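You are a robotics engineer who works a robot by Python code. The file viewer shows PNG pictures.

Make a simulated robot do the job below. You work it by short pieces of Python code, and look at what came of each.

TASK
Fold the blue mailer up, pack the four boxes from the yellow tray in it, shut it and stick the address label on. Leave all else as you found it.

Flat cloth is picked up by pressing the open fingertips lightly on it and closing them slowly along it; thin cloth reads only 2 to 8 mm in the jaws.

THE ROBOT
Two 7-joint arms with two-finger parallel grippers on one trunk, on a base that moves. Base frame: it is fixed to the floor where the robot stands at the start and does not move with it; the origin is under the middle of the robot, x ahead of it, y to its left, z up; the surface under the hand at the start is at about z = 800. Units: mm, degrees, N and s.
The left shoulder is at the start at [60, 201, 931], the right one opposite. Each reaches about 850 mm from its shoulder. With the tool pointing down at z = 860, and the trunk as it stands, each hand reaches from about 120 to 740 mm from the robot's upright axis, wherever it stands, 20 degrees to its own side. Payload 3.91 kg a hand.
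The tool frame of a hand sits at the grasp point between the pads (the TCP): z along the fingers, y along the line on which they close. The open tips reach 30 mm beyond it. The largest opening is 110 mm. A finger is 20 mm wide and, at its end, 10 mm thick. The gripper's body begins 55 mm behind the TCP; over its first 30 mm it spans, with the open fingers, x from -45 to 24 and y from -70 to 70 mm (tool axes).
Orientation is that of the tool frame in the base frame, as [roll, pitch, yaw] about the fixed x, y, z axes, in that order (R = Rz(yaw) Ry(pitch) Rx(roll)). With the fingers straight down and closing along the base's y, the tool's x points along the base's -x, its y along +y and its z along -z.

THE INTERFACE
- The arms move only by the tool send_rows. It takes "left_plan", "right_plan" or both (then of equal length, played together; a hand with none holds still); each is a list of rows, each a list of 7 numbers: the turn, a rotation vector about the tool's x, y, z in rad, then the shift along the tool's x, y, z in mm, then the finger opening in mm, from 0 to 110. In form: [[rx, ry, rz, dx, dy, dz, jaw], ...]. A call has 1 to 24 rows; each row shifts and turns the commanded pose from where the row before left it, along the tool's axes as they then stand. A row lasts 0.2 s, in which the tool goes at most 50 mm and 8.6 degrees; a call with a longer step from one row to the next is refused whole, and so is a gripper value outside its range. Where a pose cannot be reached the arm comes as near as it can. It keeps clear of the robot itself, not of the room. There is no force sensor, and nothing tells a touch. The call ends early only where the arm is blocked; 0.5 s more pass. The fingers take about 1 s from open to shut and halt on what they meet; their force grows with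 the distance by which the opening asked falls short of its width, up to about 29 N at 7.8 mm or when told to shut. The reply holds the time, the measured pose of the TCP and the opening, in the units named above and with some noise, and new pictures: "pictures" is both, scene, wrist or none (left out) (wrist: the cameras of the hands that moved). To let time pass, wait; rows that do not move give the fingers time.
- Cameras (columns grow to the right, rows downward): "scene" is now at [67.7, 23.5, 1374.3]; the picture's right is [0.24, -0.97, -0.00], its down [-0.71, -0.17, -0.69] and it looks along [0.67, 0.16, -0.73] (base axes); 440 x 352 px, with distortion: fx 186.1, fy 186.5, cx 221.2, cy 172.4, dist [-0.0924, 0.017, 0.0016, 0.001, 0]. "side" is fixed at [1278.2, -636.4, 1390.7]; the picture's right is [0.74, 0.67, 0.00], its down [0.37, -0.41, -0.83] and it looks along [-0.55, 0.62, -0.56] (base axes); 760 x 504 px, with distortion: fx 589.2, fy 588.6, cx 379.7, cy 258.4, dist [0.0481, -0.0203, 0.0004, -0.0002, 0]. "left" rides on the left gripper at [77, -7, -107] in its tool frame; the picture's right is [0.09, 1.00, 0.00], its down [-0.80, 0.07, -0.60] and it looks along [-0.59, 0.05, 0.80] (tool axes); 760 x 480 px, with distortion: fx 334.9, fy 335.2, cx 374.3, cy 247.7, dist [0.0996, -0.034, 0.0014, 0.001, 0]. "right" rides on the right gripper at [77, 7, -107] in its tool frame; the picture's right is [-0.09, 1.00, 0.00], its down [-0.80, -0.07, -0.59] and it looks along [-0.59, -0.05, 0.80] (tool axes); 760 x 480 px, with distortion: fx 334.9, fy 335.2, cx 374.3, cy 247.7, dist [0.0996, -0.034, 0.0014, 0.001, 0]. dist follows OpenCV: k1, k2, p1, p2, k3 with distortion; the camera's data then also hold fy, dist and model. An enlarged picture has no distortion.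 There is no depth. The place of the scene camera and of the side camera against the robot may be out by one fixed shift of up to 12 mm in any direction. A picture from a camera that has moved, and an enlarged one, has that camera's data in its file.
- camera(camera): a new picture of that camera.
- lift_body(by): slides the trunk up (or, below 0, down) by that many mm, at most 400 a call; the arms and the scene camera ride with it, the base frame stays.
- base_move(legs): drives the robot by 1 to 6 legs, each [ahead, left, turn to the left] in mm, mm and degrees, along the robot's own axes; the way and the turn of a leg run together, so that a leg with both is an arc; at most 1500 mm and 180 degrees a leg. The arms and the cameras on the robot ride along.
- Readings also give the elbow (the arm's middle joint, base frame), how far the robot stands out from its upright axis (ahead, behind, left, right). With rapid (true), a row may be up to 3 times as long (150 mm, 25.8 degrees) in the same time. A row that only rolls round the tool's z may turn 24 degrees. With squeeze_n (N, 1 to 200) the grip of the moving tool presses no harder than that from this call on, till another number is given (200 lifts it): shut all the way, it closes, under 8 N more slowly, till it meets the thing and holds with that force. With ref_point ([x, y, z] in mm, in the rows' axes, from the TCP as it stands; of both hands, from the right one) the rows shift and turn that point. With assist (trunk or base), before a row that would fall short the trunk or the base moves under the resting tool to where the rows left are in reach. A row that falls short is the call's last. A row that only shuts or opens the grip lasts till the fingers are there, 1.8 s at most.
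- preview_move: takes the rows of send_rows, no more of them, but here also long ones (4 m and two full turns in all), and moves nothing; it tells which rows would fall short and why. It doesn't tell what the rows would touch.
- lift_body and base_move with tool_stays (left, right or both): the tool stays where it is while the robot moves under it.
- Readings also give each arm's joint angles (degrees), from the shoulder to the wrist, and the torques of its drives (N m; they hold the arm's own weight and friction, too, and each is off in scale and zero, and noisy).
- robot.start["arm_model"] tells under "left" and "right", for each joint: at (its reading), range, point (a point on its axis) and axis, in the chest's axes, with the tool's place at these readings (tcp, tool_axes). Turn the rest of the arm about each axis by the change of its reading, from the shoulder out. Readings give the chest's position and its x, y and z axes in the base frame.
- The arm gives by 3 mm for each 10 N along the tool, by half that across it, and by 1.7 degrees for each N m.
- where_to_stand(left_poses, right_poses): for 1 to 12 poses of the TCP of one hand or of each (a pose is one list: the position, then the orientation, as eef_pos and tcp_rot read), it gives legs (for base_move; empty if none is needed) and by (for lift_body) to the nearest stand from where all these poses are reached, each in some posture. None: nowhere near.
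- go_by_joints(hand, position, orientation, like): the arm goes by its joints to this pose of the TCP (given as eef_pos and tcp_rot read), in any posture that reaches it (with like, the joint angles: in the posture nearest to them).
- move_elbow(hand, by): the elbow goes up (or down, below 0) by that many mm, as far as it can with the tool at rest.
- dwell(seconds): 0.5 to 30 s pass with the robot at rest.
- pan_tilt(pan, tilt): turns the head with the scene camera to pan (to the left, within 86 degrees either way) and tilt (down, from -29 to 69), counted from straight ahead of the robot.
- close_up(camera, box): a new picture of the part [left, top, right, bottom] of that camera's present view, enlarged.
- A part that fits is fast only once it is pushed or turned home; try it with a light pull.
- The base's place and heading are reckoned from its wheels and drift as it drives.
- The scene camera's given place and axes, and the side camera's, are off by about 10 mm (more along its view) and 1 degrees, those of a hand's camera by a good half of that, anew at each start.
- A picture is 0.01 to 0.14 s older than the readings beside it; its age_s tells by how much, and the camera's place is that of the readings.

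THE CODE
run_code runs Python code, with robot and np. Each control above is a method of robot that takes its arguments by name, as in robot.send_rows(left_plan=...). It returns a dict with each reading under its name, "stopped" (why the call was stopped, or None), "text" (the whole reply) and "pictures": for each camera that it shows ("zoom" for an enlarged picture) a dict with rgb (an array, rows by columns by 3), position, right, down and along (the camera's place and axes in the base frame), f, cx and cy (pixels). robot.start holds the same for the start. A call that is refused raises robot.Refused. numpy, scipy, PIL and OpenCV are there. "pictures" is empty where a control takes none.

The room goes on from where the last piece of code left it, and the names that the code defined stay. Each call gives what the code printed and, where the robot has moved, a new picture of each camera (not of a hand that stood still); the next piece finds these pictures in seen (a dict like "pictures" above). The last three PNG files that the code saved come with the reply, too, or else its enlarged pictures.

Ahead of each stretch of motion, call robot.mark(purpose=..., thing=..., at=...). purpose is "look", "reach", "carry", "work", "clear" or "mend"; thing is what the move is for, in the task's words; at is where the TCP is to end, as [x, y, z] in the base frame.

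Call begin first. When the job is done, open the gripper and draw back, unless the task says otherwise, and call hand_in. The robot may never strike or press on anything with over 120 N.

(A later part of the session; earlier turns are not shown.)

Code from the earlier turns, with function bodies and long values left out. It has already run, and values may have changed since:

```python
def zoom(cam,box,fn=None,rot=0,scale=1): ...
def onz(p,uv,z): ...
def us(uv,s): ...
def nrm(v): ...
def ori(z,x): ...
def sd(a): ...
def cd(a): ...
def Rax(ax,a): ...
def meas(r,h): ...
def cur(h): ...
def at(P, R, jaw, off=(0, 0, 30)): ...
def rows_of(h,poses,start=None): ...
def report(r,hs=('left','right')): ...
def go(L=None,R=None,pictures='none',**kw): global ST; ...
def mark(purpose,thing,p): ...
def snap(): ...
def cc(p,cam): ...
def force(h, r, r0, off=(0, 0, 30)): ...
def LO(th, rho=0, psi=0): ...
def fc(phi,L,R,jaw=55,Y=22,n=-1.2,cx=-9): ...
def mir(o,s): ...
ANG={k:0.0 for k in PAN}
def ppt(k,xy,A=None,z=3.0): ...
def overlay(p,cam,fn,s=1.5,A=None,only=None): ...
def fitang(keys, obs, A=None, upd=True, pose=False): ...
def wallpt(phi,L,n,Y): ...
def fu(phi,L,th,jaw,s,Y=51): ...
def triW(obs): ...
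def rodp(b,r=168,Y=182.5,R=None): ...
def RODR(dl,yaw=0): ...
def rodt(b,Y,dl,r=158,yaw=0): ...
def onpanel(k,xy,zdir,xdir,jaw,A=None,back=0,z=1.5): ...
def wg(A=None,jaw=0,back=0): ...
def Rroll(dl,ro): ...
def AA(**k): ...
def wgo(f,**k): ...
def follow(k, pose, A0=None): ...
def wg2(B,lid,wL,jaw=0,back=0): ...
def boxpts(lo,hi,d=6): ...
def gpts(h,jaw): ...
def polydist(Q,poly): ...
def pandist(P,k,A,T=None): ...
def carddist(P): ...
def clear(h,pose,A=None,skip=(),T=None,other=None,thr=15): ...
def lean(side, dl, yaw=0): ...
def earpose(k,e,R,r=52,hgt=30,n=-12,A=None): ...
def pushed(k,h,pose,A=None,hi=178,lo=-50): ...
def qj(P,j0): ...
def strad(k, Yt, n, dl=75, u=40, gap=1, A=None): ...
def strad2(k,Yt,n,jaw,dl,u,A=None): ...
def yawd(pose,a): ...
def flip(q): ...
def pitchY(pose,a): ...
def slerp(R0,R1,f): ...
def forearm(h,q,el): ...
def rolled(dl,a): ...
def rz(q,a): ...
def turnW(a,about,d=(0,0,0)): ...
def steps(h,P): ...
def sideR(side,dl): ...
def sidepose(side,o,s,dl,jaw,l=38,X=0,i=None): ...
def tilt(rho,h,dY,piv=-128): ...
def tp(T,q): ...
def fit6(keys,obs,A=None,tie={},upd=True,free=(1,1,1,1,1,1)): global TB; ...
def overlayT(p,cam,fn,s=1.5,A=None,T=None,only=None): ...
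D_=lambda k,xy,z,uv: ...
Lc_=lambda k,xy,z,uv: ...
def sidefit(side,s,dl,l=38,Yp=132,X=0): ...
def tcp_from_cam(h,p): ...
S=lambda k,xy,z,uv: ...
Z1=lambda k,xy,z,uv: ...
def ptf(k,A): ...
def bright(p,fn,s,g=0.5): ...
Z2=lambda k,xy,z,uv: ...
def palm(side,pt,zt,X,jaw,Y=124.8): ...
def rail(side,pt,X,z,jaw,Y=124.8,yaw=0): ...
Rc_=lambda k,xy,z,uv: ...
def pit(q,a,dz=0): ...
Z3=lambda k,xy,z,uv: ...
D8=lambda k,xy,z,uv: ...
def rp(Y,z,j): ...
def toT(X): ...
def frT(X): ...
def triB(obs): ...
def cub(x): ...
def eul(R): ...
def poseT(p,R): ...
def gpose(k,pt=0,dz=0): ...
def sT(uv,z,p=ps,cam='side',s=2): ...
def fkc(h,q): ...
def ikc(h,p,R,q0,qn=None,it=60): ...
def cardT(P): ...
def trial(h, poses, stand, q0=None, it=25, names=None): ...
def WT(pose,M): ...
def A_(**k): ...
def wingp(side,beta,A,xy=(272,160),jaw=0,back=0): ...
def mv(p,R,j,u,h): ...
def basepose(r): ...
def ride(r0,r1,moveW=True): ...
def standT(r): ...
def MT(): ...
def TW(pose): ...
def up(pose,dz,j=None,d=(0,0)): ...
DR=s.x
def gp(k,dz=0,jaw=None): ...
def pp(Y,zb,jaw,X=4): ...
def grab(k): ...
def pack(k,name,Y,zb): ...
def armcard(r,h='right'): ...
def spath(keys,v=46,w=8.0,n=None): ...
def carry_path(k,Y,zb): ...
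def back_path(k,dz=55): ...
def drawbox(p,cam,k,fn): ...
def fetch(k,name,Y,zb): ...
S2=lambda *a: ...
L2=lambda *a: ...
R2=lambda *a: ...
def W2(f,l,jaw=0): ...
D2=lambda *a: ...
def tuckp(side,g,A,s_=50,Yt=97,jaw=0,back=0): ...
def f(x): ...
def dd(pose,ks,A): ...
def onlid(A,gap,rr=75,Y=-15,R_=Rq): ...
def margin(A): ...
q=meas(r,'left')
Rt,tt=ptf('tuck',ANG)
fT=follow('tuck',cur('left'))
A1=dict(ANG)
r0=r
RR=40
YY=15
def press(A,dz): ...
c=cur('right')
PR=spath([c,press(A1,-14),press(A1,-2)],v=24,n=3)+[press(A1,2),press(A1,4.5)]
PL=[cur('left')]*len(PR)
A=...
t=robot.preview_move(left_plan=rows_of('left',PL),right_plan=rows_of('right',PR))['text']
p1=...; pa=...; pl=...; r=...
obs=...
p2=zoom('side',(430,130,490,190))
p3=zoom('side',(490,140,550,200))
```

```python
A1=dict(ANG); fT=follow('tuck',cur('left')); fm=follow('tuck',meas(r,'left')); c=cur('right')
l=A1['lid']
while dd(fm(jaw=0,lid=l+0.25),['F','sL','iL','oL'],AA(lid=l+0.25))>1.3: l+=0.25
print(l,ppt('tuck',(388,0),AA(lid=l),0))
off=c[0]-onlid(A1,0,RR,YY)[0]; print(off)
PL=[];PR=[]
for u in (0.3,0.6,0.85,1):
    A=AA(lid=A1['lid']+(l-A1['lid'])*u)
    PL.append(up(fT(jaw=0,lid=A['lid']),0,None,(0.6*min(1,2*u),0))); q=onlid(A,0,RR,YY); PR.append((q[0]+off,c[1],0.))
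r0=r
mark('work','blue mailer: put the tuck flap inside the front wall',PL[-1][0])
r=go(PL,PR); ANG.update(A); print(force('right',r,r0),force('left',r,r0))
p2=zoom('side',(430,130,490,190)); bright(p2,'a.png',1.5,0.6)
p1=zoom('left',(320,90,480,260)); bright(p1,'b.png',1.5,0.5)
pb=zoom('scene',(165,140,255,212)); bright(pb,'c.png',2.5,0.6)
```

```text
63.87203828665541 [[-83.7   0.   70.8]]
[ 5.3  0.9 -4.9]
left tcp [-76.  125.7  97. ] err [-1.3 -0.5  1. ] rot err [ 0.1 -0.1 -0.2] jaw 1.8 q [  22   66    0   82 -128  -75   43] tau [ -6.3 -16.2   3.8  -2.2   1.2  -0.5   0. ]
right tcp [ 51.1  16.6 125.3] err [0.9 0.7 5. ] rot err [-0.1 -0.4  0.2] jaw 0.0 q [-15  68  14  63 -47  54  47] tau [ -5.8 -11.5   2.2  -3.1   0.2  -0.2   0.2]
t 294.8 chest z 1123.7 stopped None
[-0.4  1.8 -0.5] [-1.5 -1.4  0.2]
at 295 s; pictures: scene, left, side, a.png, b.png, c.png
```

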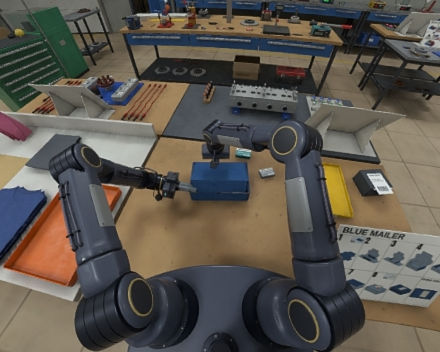

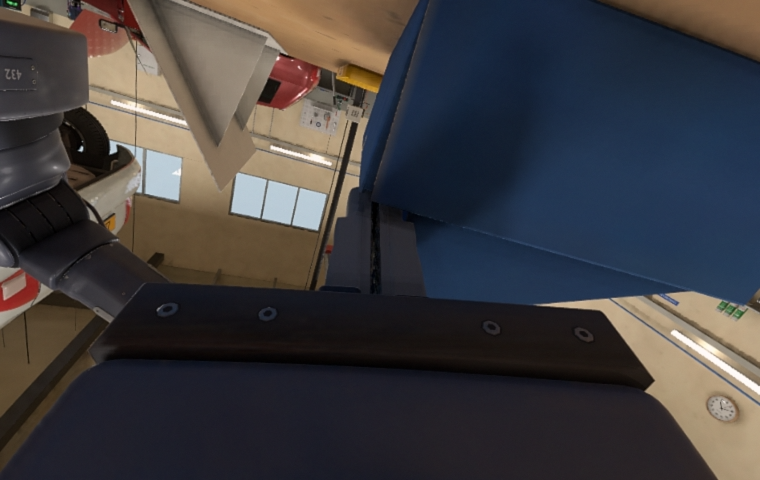

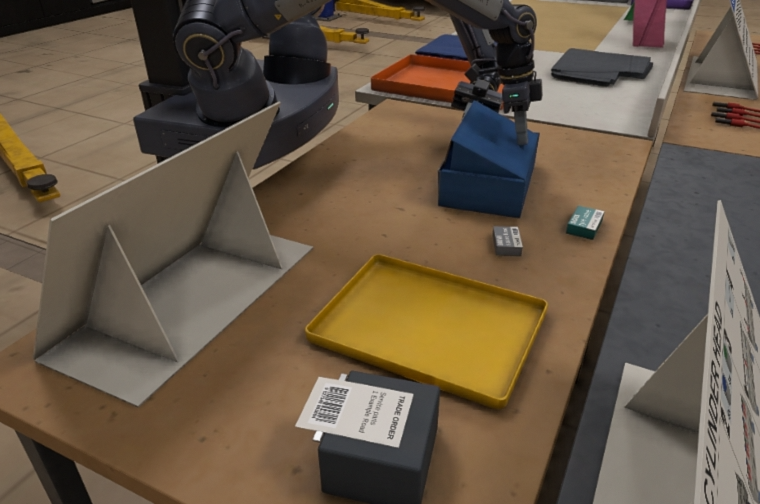

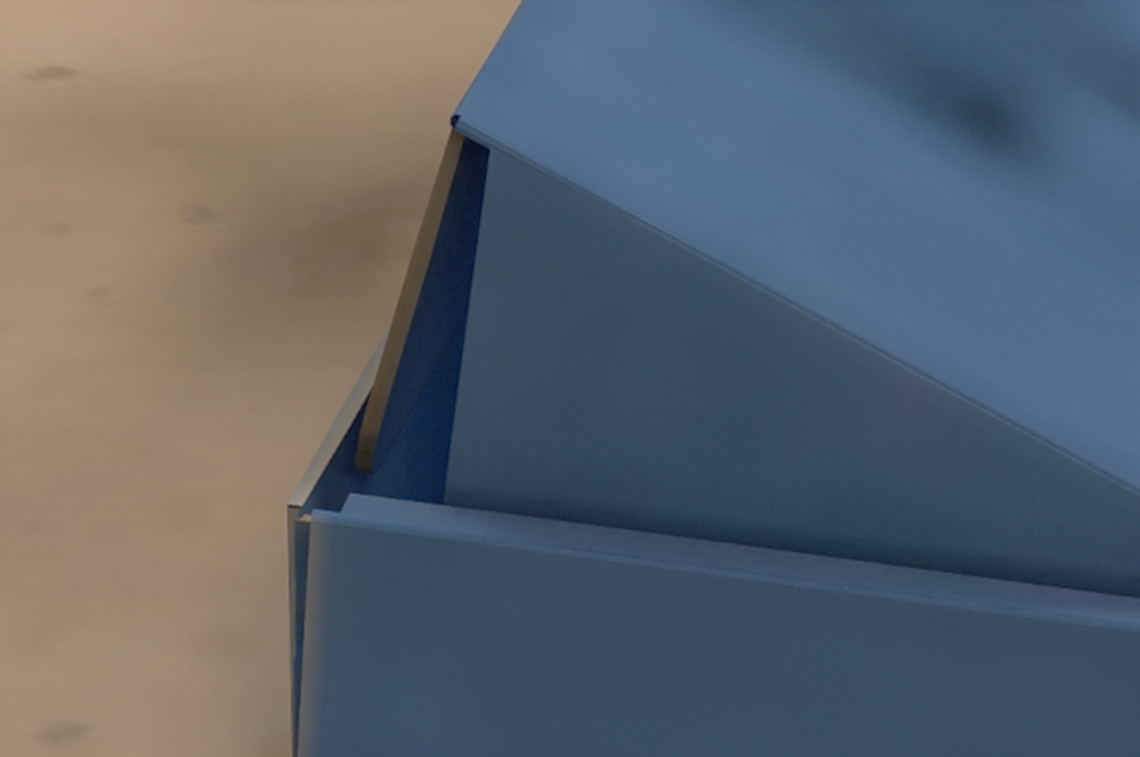

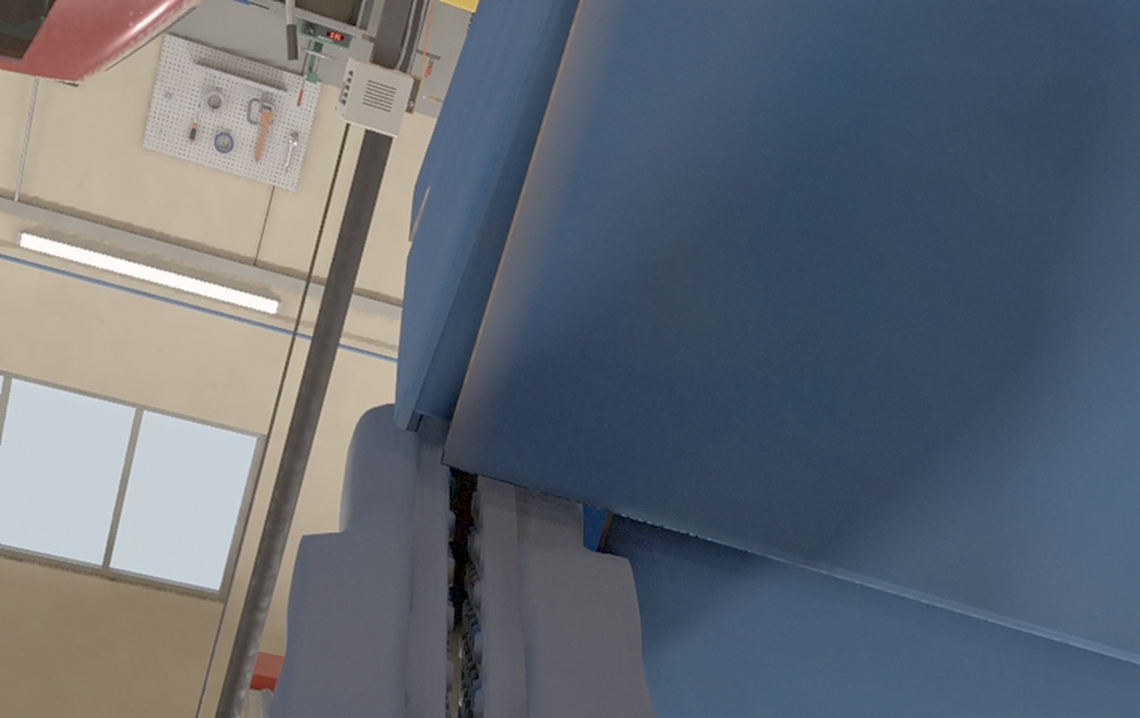

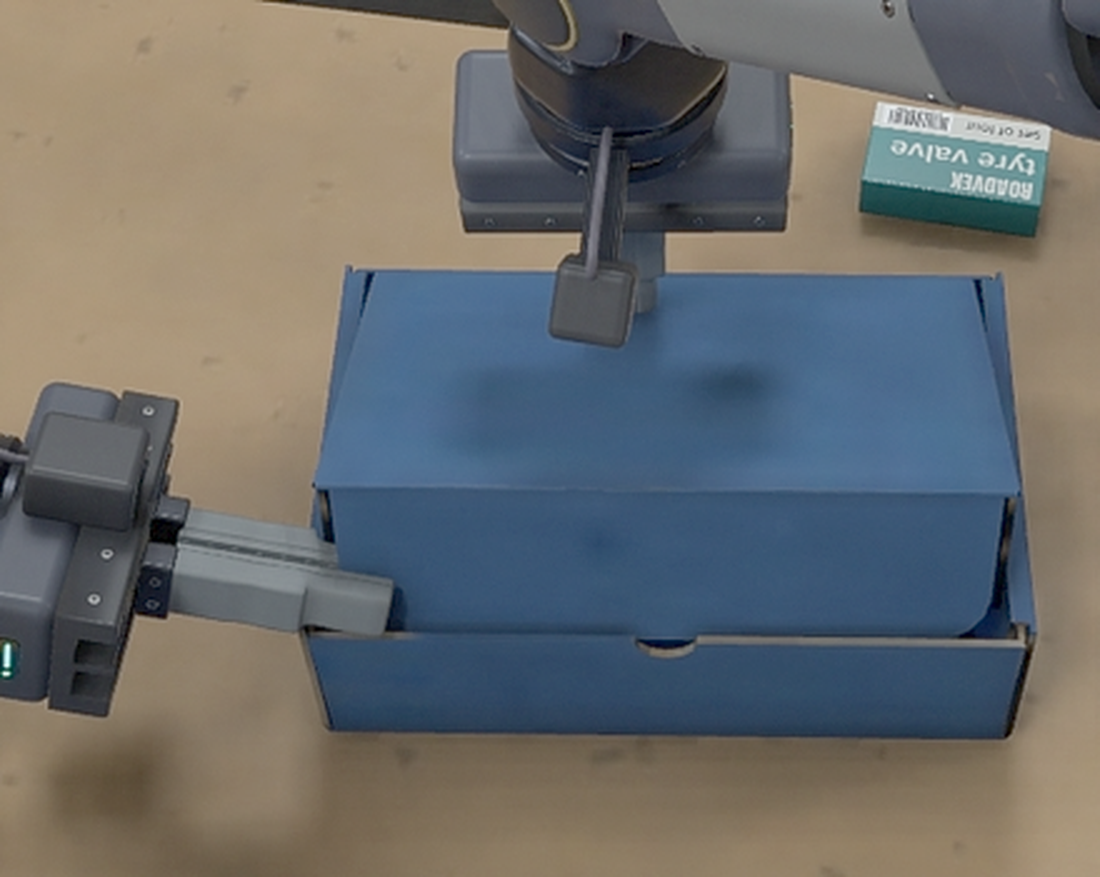

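```python
c=cur('left'); nrmT=-ptf('tuck',ANG)[0][:,2]; zb=-c[1][:,2]; print(nrmT,zb)
lp=lambda sh,bk,dz,j:(c[0]+sh*nrmT+bk*zb+[0,0,dz],c[1],float(j))
PL=[lp(1.5,0,0.3,9),lp(4,0,0.8,9),lp(5,0,1,9),lp(5,10,1.5,9),lp(5,30,3,9),lp(5,48,8,9),lp(5,56,12,9)]
cr=cur('right'); PR=[up(cr,1.2)]*len(PL)
mark('clear','blue mailer: let go of the tuck flap',PL[-1][0])
r=go(PL,PR)
p2=zoom('side',(430,130,490,190)); bright(p2,'a.png',1.5,0.6)
pb=zoom('scene',(165,140,255,212)); bright(pb,'c.png',2.5,0.6)
```

```text
[-1.  -0.   0.2] [0.  1.  0.2]
left tcp [-76.  179.8 120.9] err [ 1.1 -1.  -0.5] rot err [0.1 0.1 0.1] jaw 9.8 q [  26   62   -2   80 -132  -82   45] tau [ -5.4 -16.8   2.5  -1.9   0.6  -0.9   0. ]
right tcp [ 50.9  16.5 124.4] err [0.6 0.6 2.9] rot err [-0.1 -0.3  0.2] jaw 0.0 q [-15  68  14  63 -46  54  47] tau [ -4.6 -13.8   1.8  -3.6  -0.    0.2   0.2]
t 296.7 chest z 1126.1 stopped None
at 297 s; pictures: scene, left, side, a.png, c.png
```

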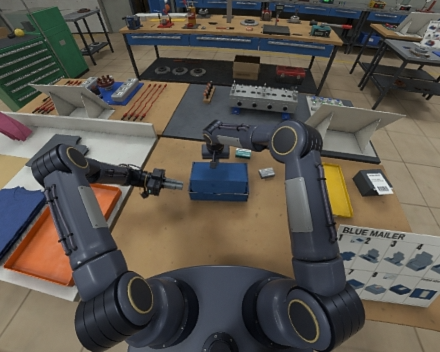

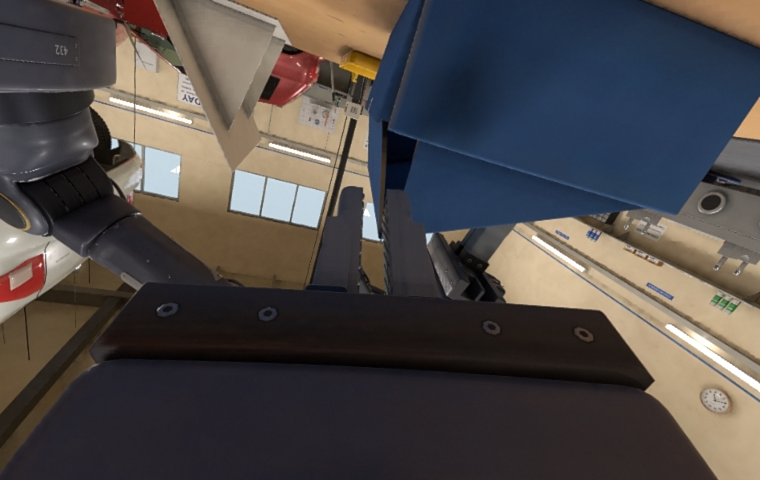

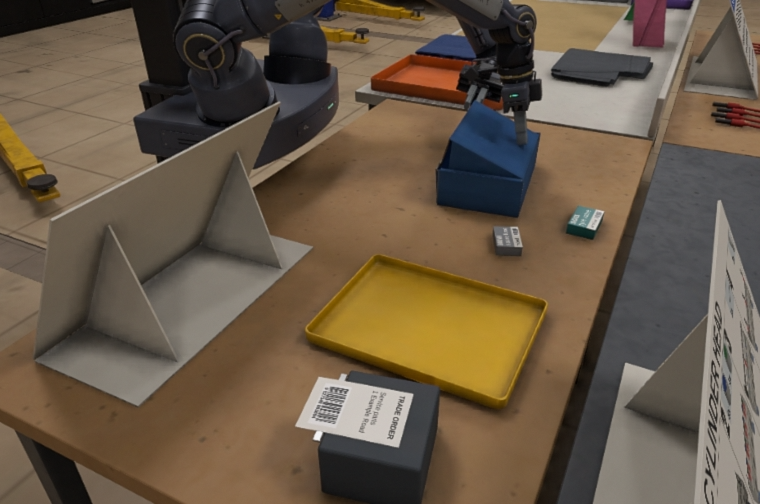

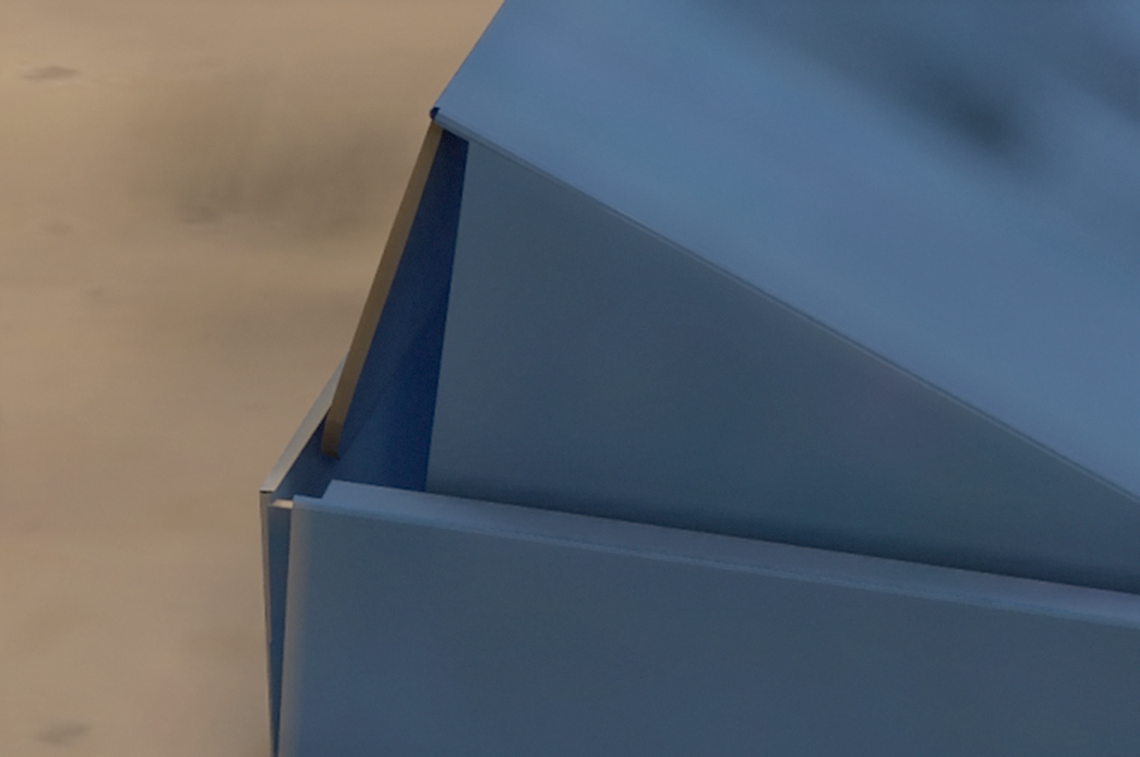

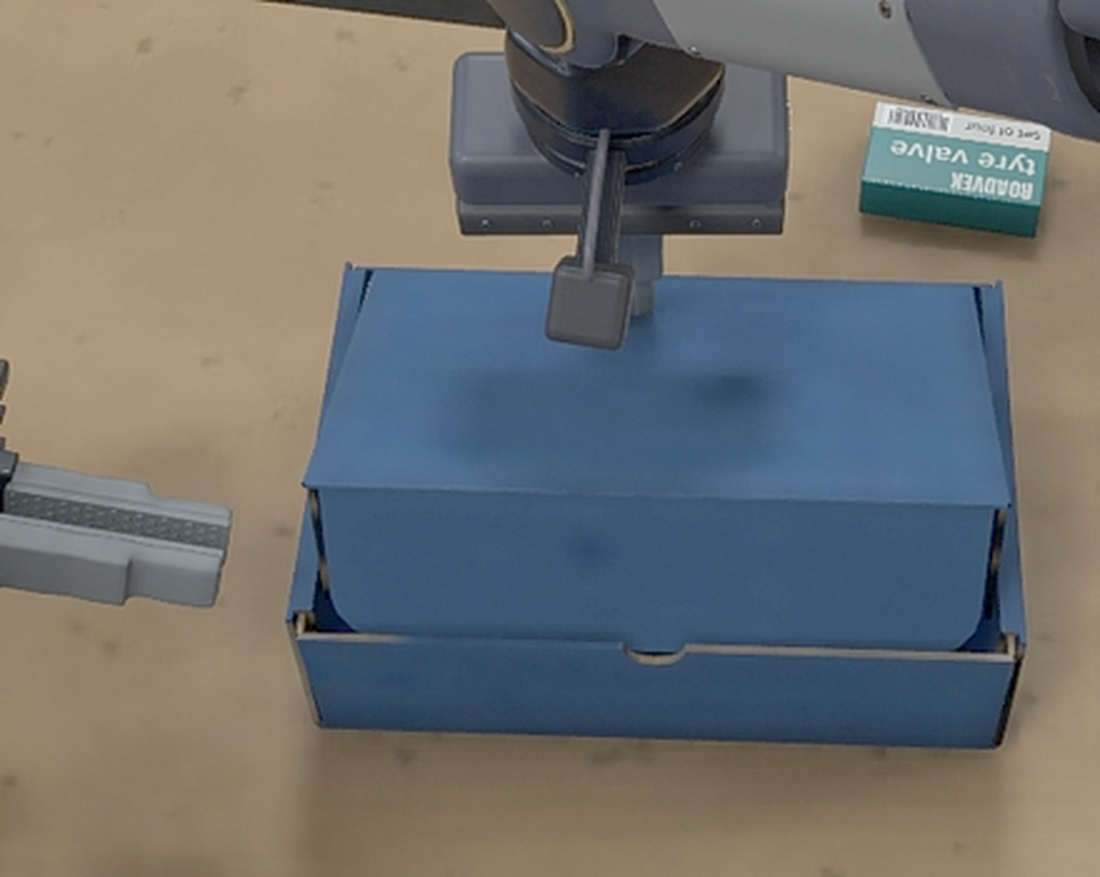

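```python
A1=dict(ANG); c=cur('right'); off=c[0]-onlid(A1,0,RR,YY)[0]; print(off)
PR=[]
for u in (0.12,0.3,0.5,0.7,0.86,0.96,1):
    A=AA(lid=A1['lid']+(88-A1['lid'])*u); q=onlid(A,0,RR,YY); PR.append((q[0]+[off[0]*(1-0.7*u),off[1],-3.5-3.5*min(1,3*u)],c[1],0.))
print([q[0] for q in PR]); r0=r
mark('work','blue mailer: press the lid shut',PR[-1][0])
r=go(None,PR); print(force('right',r,r0))
pa=zoom('side',(405,90,555,225)); bright(pa,'a.png',2,0.6)
pl=robot.camera(camera='left')['pictures']['left']; bright(pl,'b.png',1.5,0.55)
pb=zoom('scene',(165,140,255,212)); bright(pb,'c.png',2.5,0.6)
```

```text
[ 5.3  0.9 -3.7]
[array([ 49. ,  15.9, 118.6]), array([ 47.3,  15.9, 113.9]), array([ 45.6,  15.9, 110.3]), array([ 44.2,  15.9, 107. ]), array([ 43.3,  15.9, 104.3]), array([ 42.9,  15.9, 102.6]), array([ 42.7,  15.9, 101.9])]
left tcp [-77.3 178.5 120.2] err [-0.2 -2.3 -1.2] rot err [-0.1 -0.   0.1] jaw 9.8 q [  26   62   -2   80 -132  -82   45] tau [ -5.5 -16.4   2.6  -2.5   0.6  -0.9   0.1]
right tcp [ 46.1  16.3 110.3] err [3.4 0.4 8.4] rot err [ 0.2 -0.9  0.1] jaw 0.0 q [-15  69  13  65 -47  51  49] tau [-2.9 -8.3  1.3  0.8  0.8  1.   0.2]
t 298.2 chest z 1126.2 stopped None
[-3.9 -0.1 -8.4]
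at 298 s; pictures: scene, right, side, a.png, b.png, c.png
```

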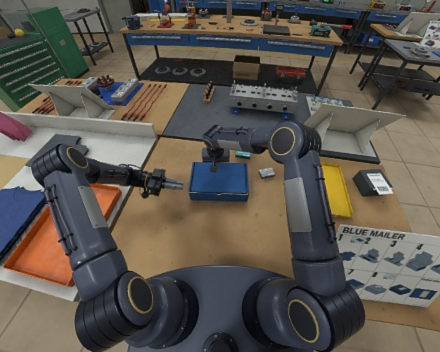

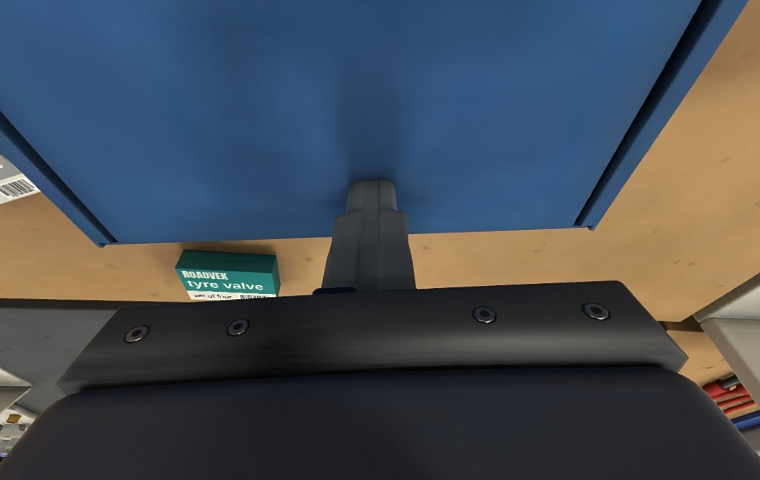

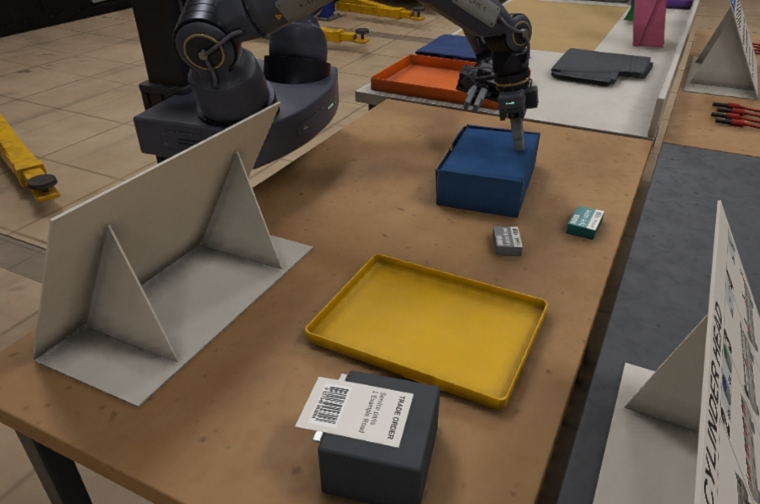

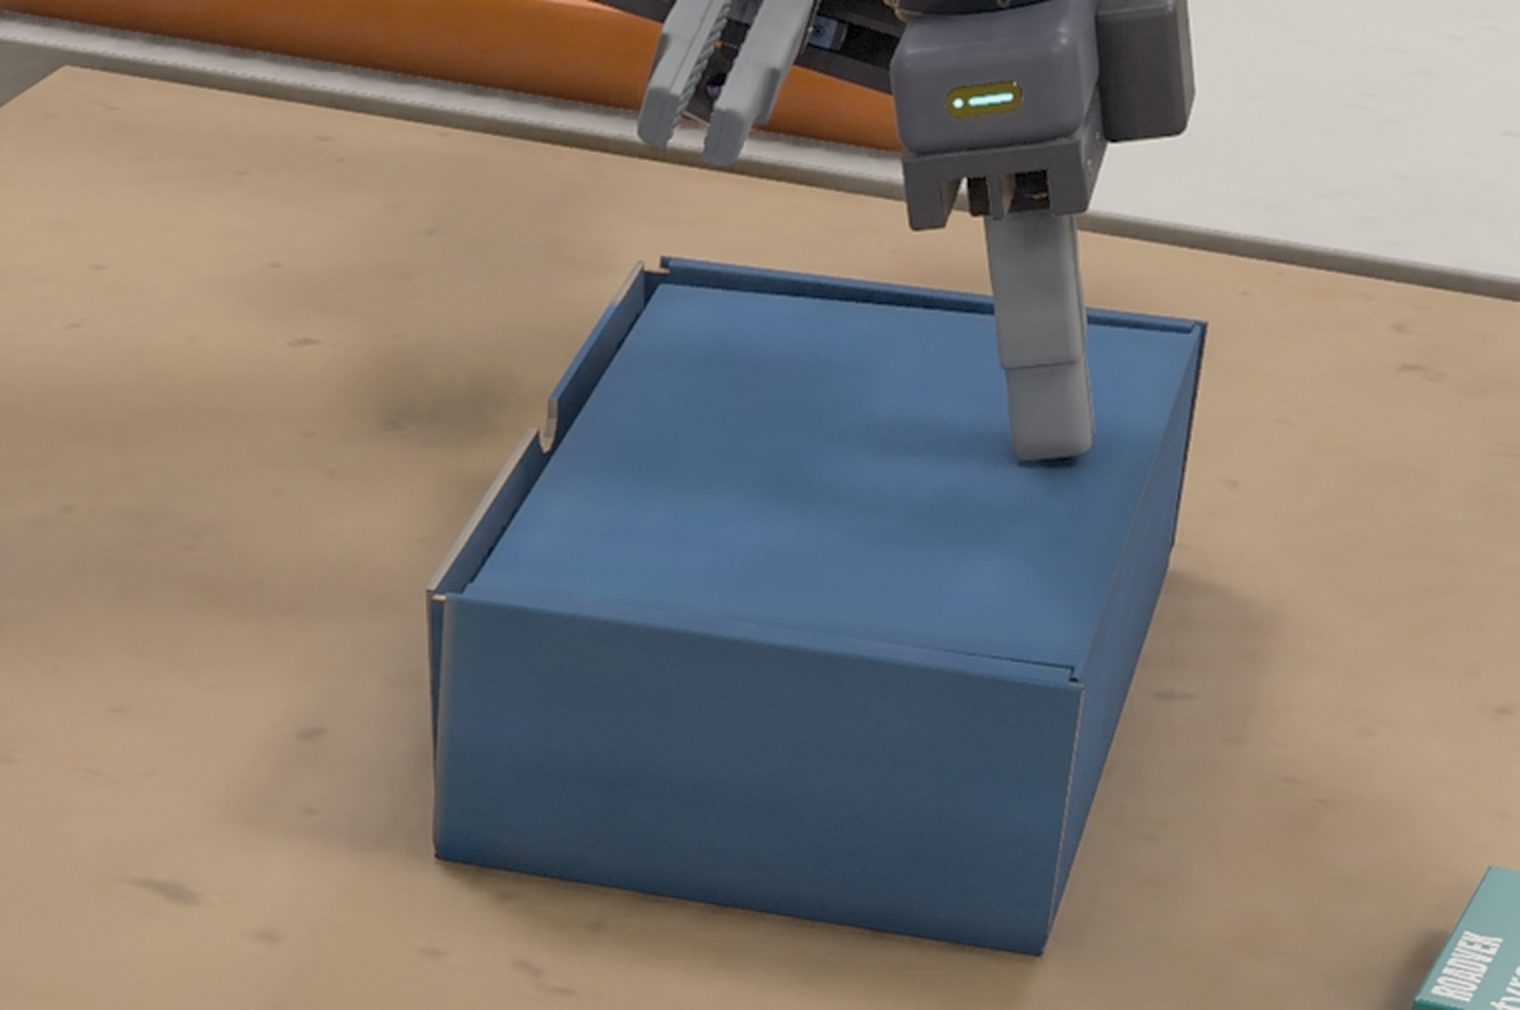

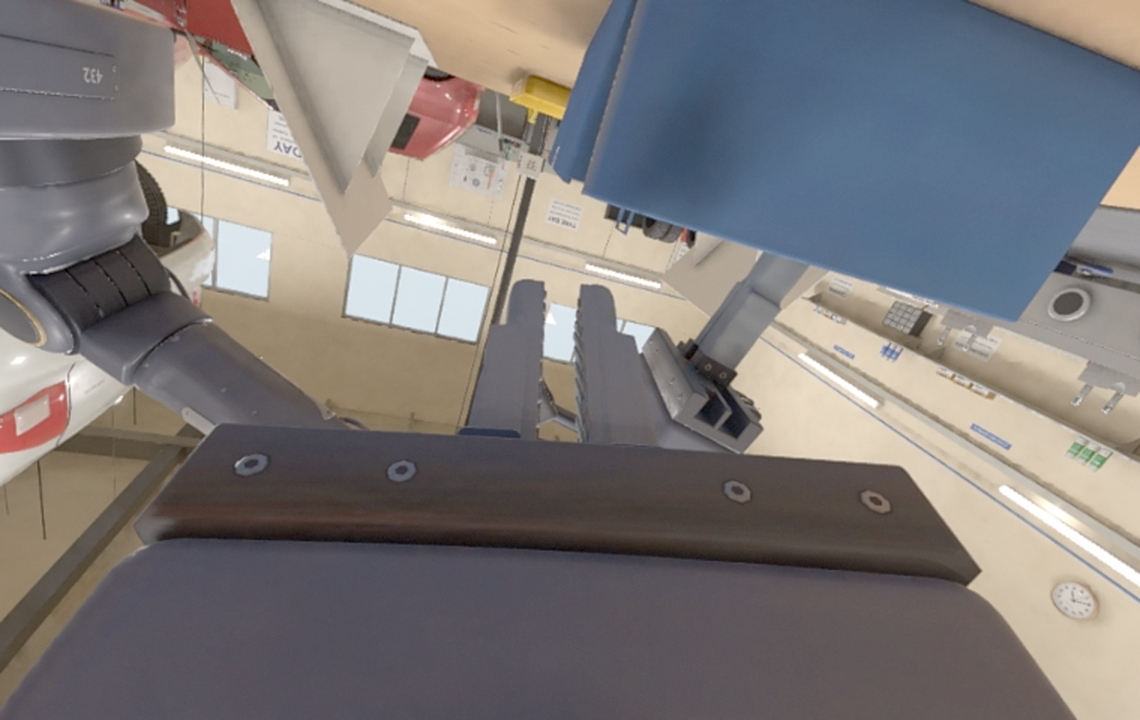

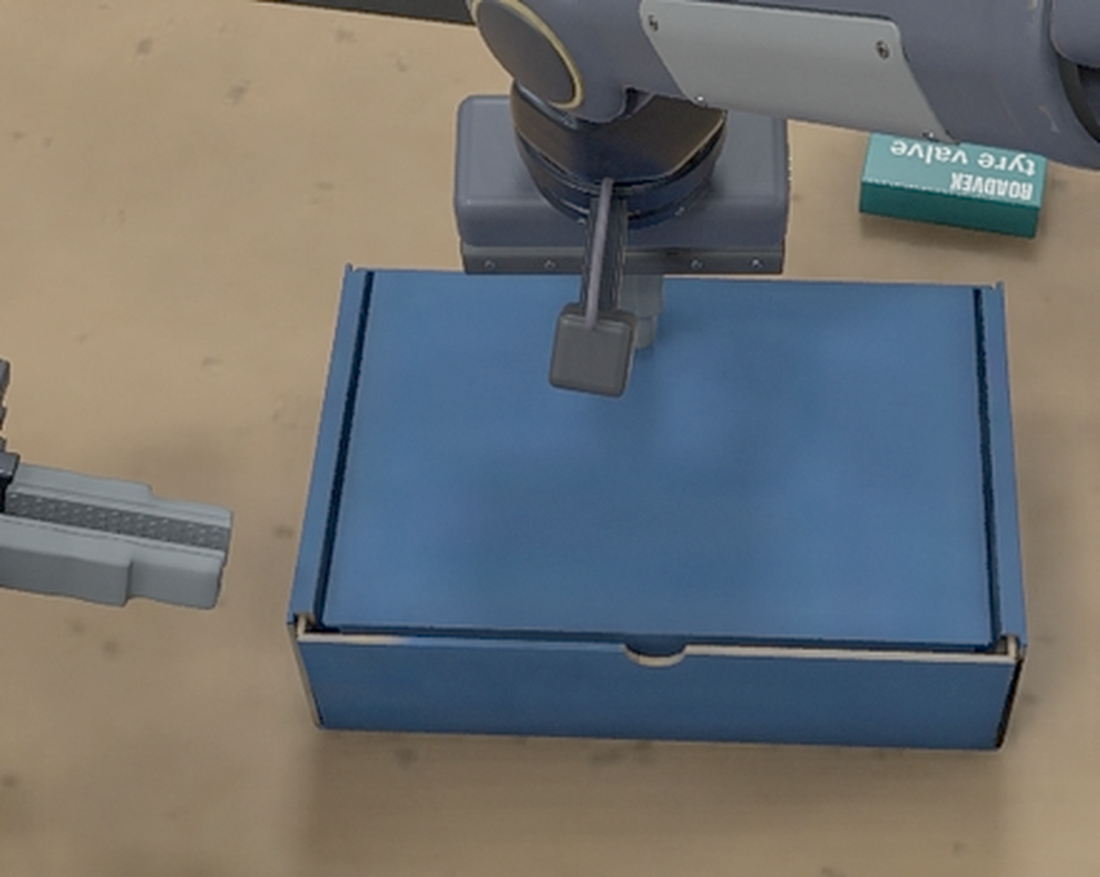

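```python
obs=[D2('lid',(317.5,117.6),0,(660,284)),D2('oR',(-82.6,-128),0,(436,858)),D2('oR',(82.6,-128),0,(1042,955)),D2('oR',(82.6,-205.5),0,(1084,685)),D2('oR',(-82.6,-205.5),0,(446,601)),D2('F',(-157.7,-125.5),0,(427,591)),D2('F',(-157.7,125.5),0,(640,262)),D2('oL',(82.6,205.5),0,(1208,323)),
S2('lid',(317.5,117.6),0,(324,625)),S2('lid',(317.5,-117.6),0,(989,645)),S2('oL',(82.6,205.5),0,(346,266)),S2('oR',(82.6,-205.5),0,(1002,285)),S2('oL',(-82.6,205.5),0,(287,622)),S2('oR',(-82.6,-205.5),0,(1027,646)),
S2('F',(-157.7,125.5),1.5,(297,637)),S2('F',(-157.7,-125.5),1.5,(1016,659)),S2('F',(-82.5,125.5),0,(320,728)),S2('F',(-82.5,-125.5),0,(998,748))]
ANG.update(lid=89,tuck=89)
y=fit6(['F','B','lid'],obs,free=(1,1,0,0,0,1)); print(MT(),ppt('lid',[(158,0),(317.5,0)],ANG,0))
LB=np.array([[792.1,-489.6,75.1],[901.8,-460.3,76.2],[921,-533.5,75.8]])+DR[:3]
la=nrm(np.r_[(LB[1]-LB[0])[:2],0]); lb=np.cross([0,0,1.],la); LL=np.linalg.norm(LB[1]-LB[0]); LW=np.linalg.norm(LB[2]-LB[1]); LO=LB[0]-lb*LW/2; LO[2]=74.6
LYAW=np.degrees(np.arctan2(la[1],la[0])); print(LO,LYAW,LL,LW)
# obstacle points of the card with its struts, T frame
def tri_pts(a,b,c,n=16): return np.array([a+(b-a)*i/n+(c-a)*j/n for i in range(n+1) for j in range(n+1-i)],float)
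a,b,c_,d=np.array([366.3,-186.1,0]),np.array([511.4,-169.4,264.6]),np.array([380.7,-592,0]),np.array([535,-590,264.6])
OB=np.vstack([tri_pts(a,b,c_,50),tri_pts(b,d,c_,50),tri_pts(np.array([369,-255,0.]),np.array([539,-247,0.]),np.array([480,-250,195.])),tri_pts(np.array([384,-508,0.]),np.array([558,-500,0.]),np.array([497,-503,195.]))])+[-2.5,0.7,0]
from scipy.spatial import cKDTree
KD=cKDTree(OB)
def armclear(S,E,Wp):
    u=np.linspace(0,1,25)[:,None]
    return min((KD.query(S+(E-S)*u)[0]-52).min(),(KD.query(E+(Wp-E)*u)[0]-(50-10*u[:,0])).min(),KD.query(Wp)[0]-50)
def labelpose(psi,side,pitch=0,u=15,v=14,jaw=0,back=0,dz=0):
    z=Rax((0,0,1),LYAW+psi)@np.array([cd(pitch),0,-sd(pitch)]); x=side*np.cross([0,0,1.],z)
    R=ori(z,x); return at(LO+la*u+lb*v+[0,0,dz]-back*z,R,jaw)
def shoulder(st): return Rax((0,0,1),st[2])@np.array([58.7,-201.4,0])+[st[0],st[1],st[3]]
def elbows(S,Wp):
    d=np.linalg.norm(Wp-S); e=(Wp-S)/d; a=(338**2-312**2+d*d)/(2*d); h=np.sqrt(max(0,338**2-a*a)); up_=nrm(np.array([0,0,1.])-e*e[2]); lf=np.cross(up_,e)
    return [(sw,S+a*e+h*(cd(sw)*up_+sd(sw)*lf)) for sw in range(-40,61,10)]
st0=standT(r); print(st0)
for dx,dy in ((0,0),(30,0),(20,-60),(20,-120)):
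    st=(st0[0]+dx,st0[1]+dy,st0[2],st0[3]); S=shoulder(st)
    for psi in (-35,-45,-55):
        q=labelpose(psi,1); Wp=q[0]-205*q[1][:,2]
        print(dx,dy,psi,np.round(Wp),[int(armclear(S,E,Wp)) for sw,E in elbows(S,Wp)])
```

```text
{'F': 86.3, 'B': 92.8, 'lid': 89.0} xyz,rpy [-1.   1.8  0.   0.   0.  -1.2] 
res [0.6 3.  1.2 0.6 3.9 1.  0.7 2.6 0.3 1.1 1.7 2.2 1.  1.9 0.8 1.1 3.  2.8]
(np.float64(733.8080548323138), np.float64(230.52520031875443), np.float64(10.051261869307694)) [[ 78.8   0.   78.4]
 [-80.6   0.   73.5]]
[ 799.3 -525.4   74.6] 14.954170365606128 113.55082562447525 75.67720925087023
(np.float64(187.3955202006677), np.float64(110.14521782048067), np.float64(11.804247492089843), np.float64(326.3))
0 0 -35 [ 589. -427.   75.] [-40, -38, -40, -42, -32, -17, -2, 10, 4, -9, -23]
0 0 -45 [ 607. -390.   75.] [-43, -43, -41, -29, -12, 3, 17, 21, 8, -1, -4]
0 0 -55 [ 630. -357.   75.] [-43, -43, -26, -7, 9, 24, 31, 21, 14, 12, 15]
30 0 -35 [ 589. -427.   75.] [-43, -41, -44, -40, -22, -3, 12, 21, 9, -3, -15]
30 0 -45 [ 607. -390.   75.] [-40, -41, -39, -19, 0, 17, 32, 23, 12, 4, 1]
30 0 -55 [ 630. -357.   75.] [-41, -38, -16, 4, 23, 39, 33, 24, 19, 17, 20]
20 -60 -35 [ 589. -427.   75.] [-41, -42, -42, -29, -10, 6, 22, 27, 15, 0, -16]
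20 -60 -45 [ 607. -390.   75.] [-43, -43, -28, -7, 11, 27, 38, 28, 15, 1, -11]
20 -60 -55 [ 630. -357.   75.] [-44, -25, -2, 17, 33, 44, 37, 27, 16, 5, 1]
20 -120 -35 [ 589. -427.   75.] [-44, -43, -33, -13, 4, 20, 34, 30, 17, 2, -14]
20 -120 -45 [ 607. -390.   75.] [-43, -31, -10, 9, 26, 40, 39, 30, 18, 3, -14]
20 -120 -55 [ 630. -357.   75.] [-31, -5, 15, 33, 48, 45, 38, 29, 17, 3, -11]
at 298 s; pictures: none, as the robot has not moved
```

```python
p1=zoom('side',(0,330,200,504)); bright(p1,'a.png',1.5,0.6)
p2=robot.camera(camera='scene')['pictures']['scene']; bright(p2,'b.png',2.5,0.6)
p3=robot.start['pictures']['scene']; bright(p3,'c.png',2.5,0.6)
```

```text
at 298 s; pictures: a.png, b.png, c.png
```

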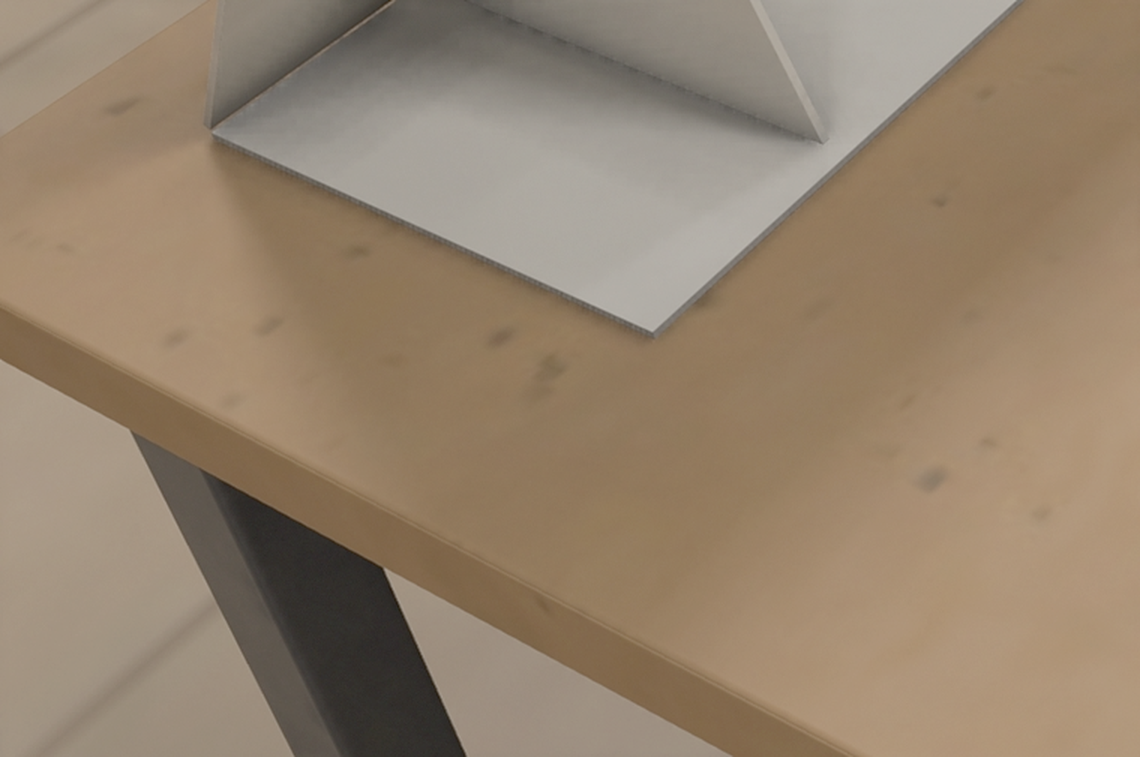

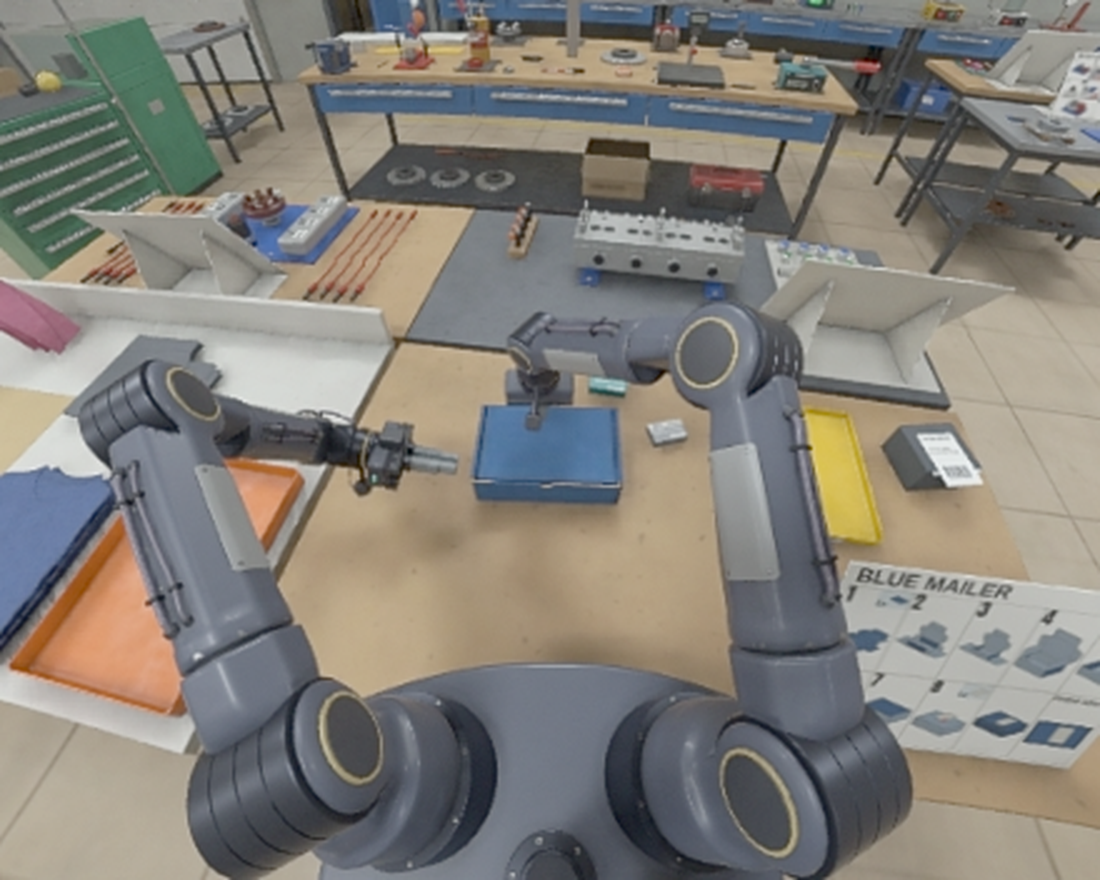

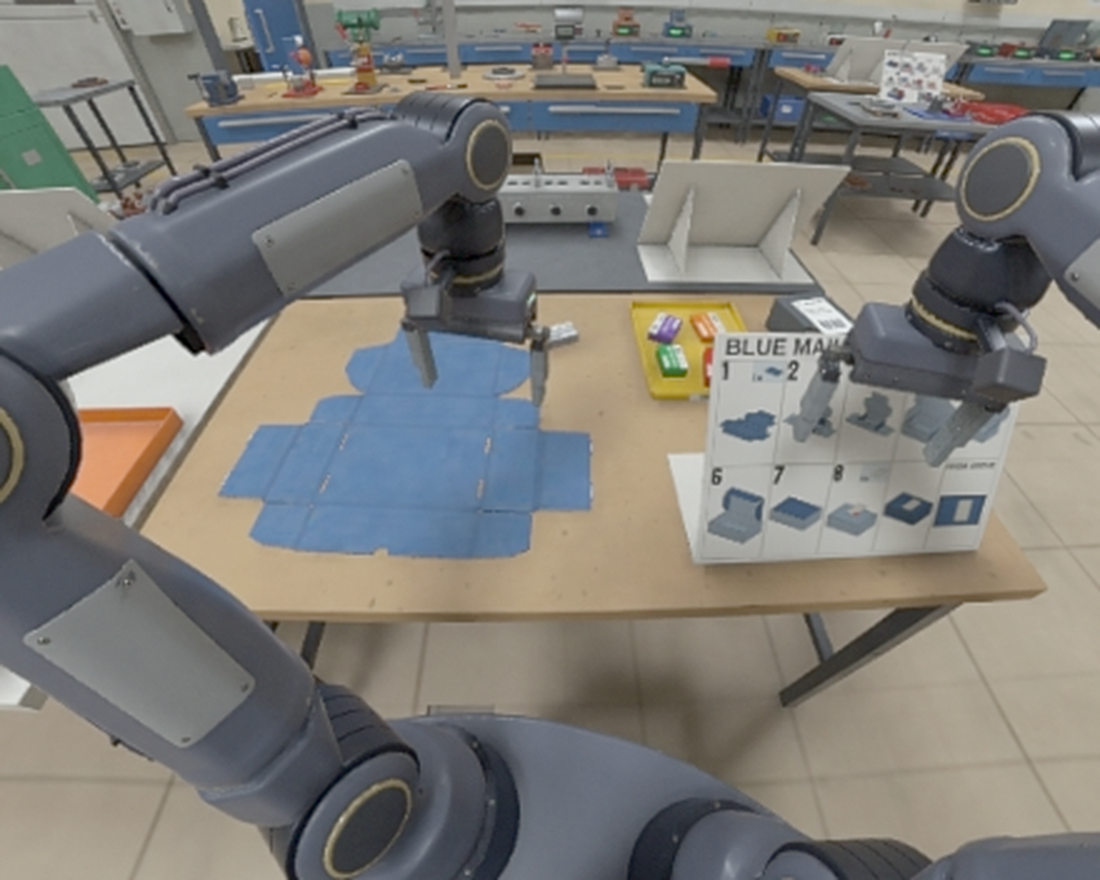

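```python
print('foot',sT([(781,697),(786,707),(797,703)],-799.9,p3,'scene',2.5)); print('corner',sT([(1045,590)],0,p3,'scene',2.5))
for z in (200,300,400): print(z,onz(cc(p3,'scene'),us([(428,708),(493,708)],2.5),z))
for st in ((20,-560,12,326),(20,-500,12,326),(20,-620,12,326)):
    S=shoulder(st)
    for psi in (10,20,30):
        q=labelpose(psi,-1,3,v=-12,back=35); Wp=q[0]-205*q[1][:,2]
        print(st,psi,np.round(Wp),'d',int(np.linalg.norm(Wp-S)),[int(armclear(S,E,Wp)) for sw,E in elbows(S,Wp)][:8])
q=labelpose(22,-1,3,v=-12)
print(robot.where_to_stand(right_poses=[poseT(*q[:2])])['text'])
```

```text
foot [[ 384.8 -602.5 -799.9]
 [ 359.6 -609.8 -799.9]
 [ 369.3 -643.  -799.9]]
corner [[ 331.6 -661.3    0. ]]
200 [[229.  352.7 200. ]
 [267.2 209.8 200. ]]
300 [[215.7 324.5 300. ]
 [250.7 193.8 300. ]]
400 [[202.5 296.3 400. ]
 [234.1 177.8 400. ]]
(20, -560, 12, 326) 10 [ 572. -647.   89.] d 520 [73, 65, 54, 40, 25, 9, -5, -17]
(20, -560, 12, 326) 20 [ 596. -688.   89.] d 535 [112, 103, 92, 78, 62, 44, 27, 11]
(20, -560, 12, 326) 30 [ 626. -724.   89.] d 560 [145, 135, 123, 109, 92, 74, 56, 38]
(20, -500, 12, 326) 10 [ 572. -647.   89.] d 512 [68, 59, 48, 33, 17, 0, -16, -31]
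(20, -500, 12, 326) 20 [ 596. -688.   89.] d 532 [105, 96, 84, 69, 52, 33, 14, -2]
(20, -500, 12, 326) 30 [ 626. -724.   89.] d 560 [135, 125, 112, 97, 79, 60, 41, 23]
(20, -620, 12, 326) 10 [ 572. -647.   89.] d 535 [77, 69, 59, 47, 34, 20, 7, -3]
(20, -620, 12, 326) 20 [ 596. -688.   89.] d 545 [116, 109, 98, 86, 71, 56, 41, 28]
(20, -620, 12, 326) 30 [ 626. -724.   89.] d 565 [152, 144, 133, 119, 104, 88, 72, 56]
legs: [[0.0, -225.0, 0.0]]
by: -300.0
at 298 s; pictures: scene, side
```

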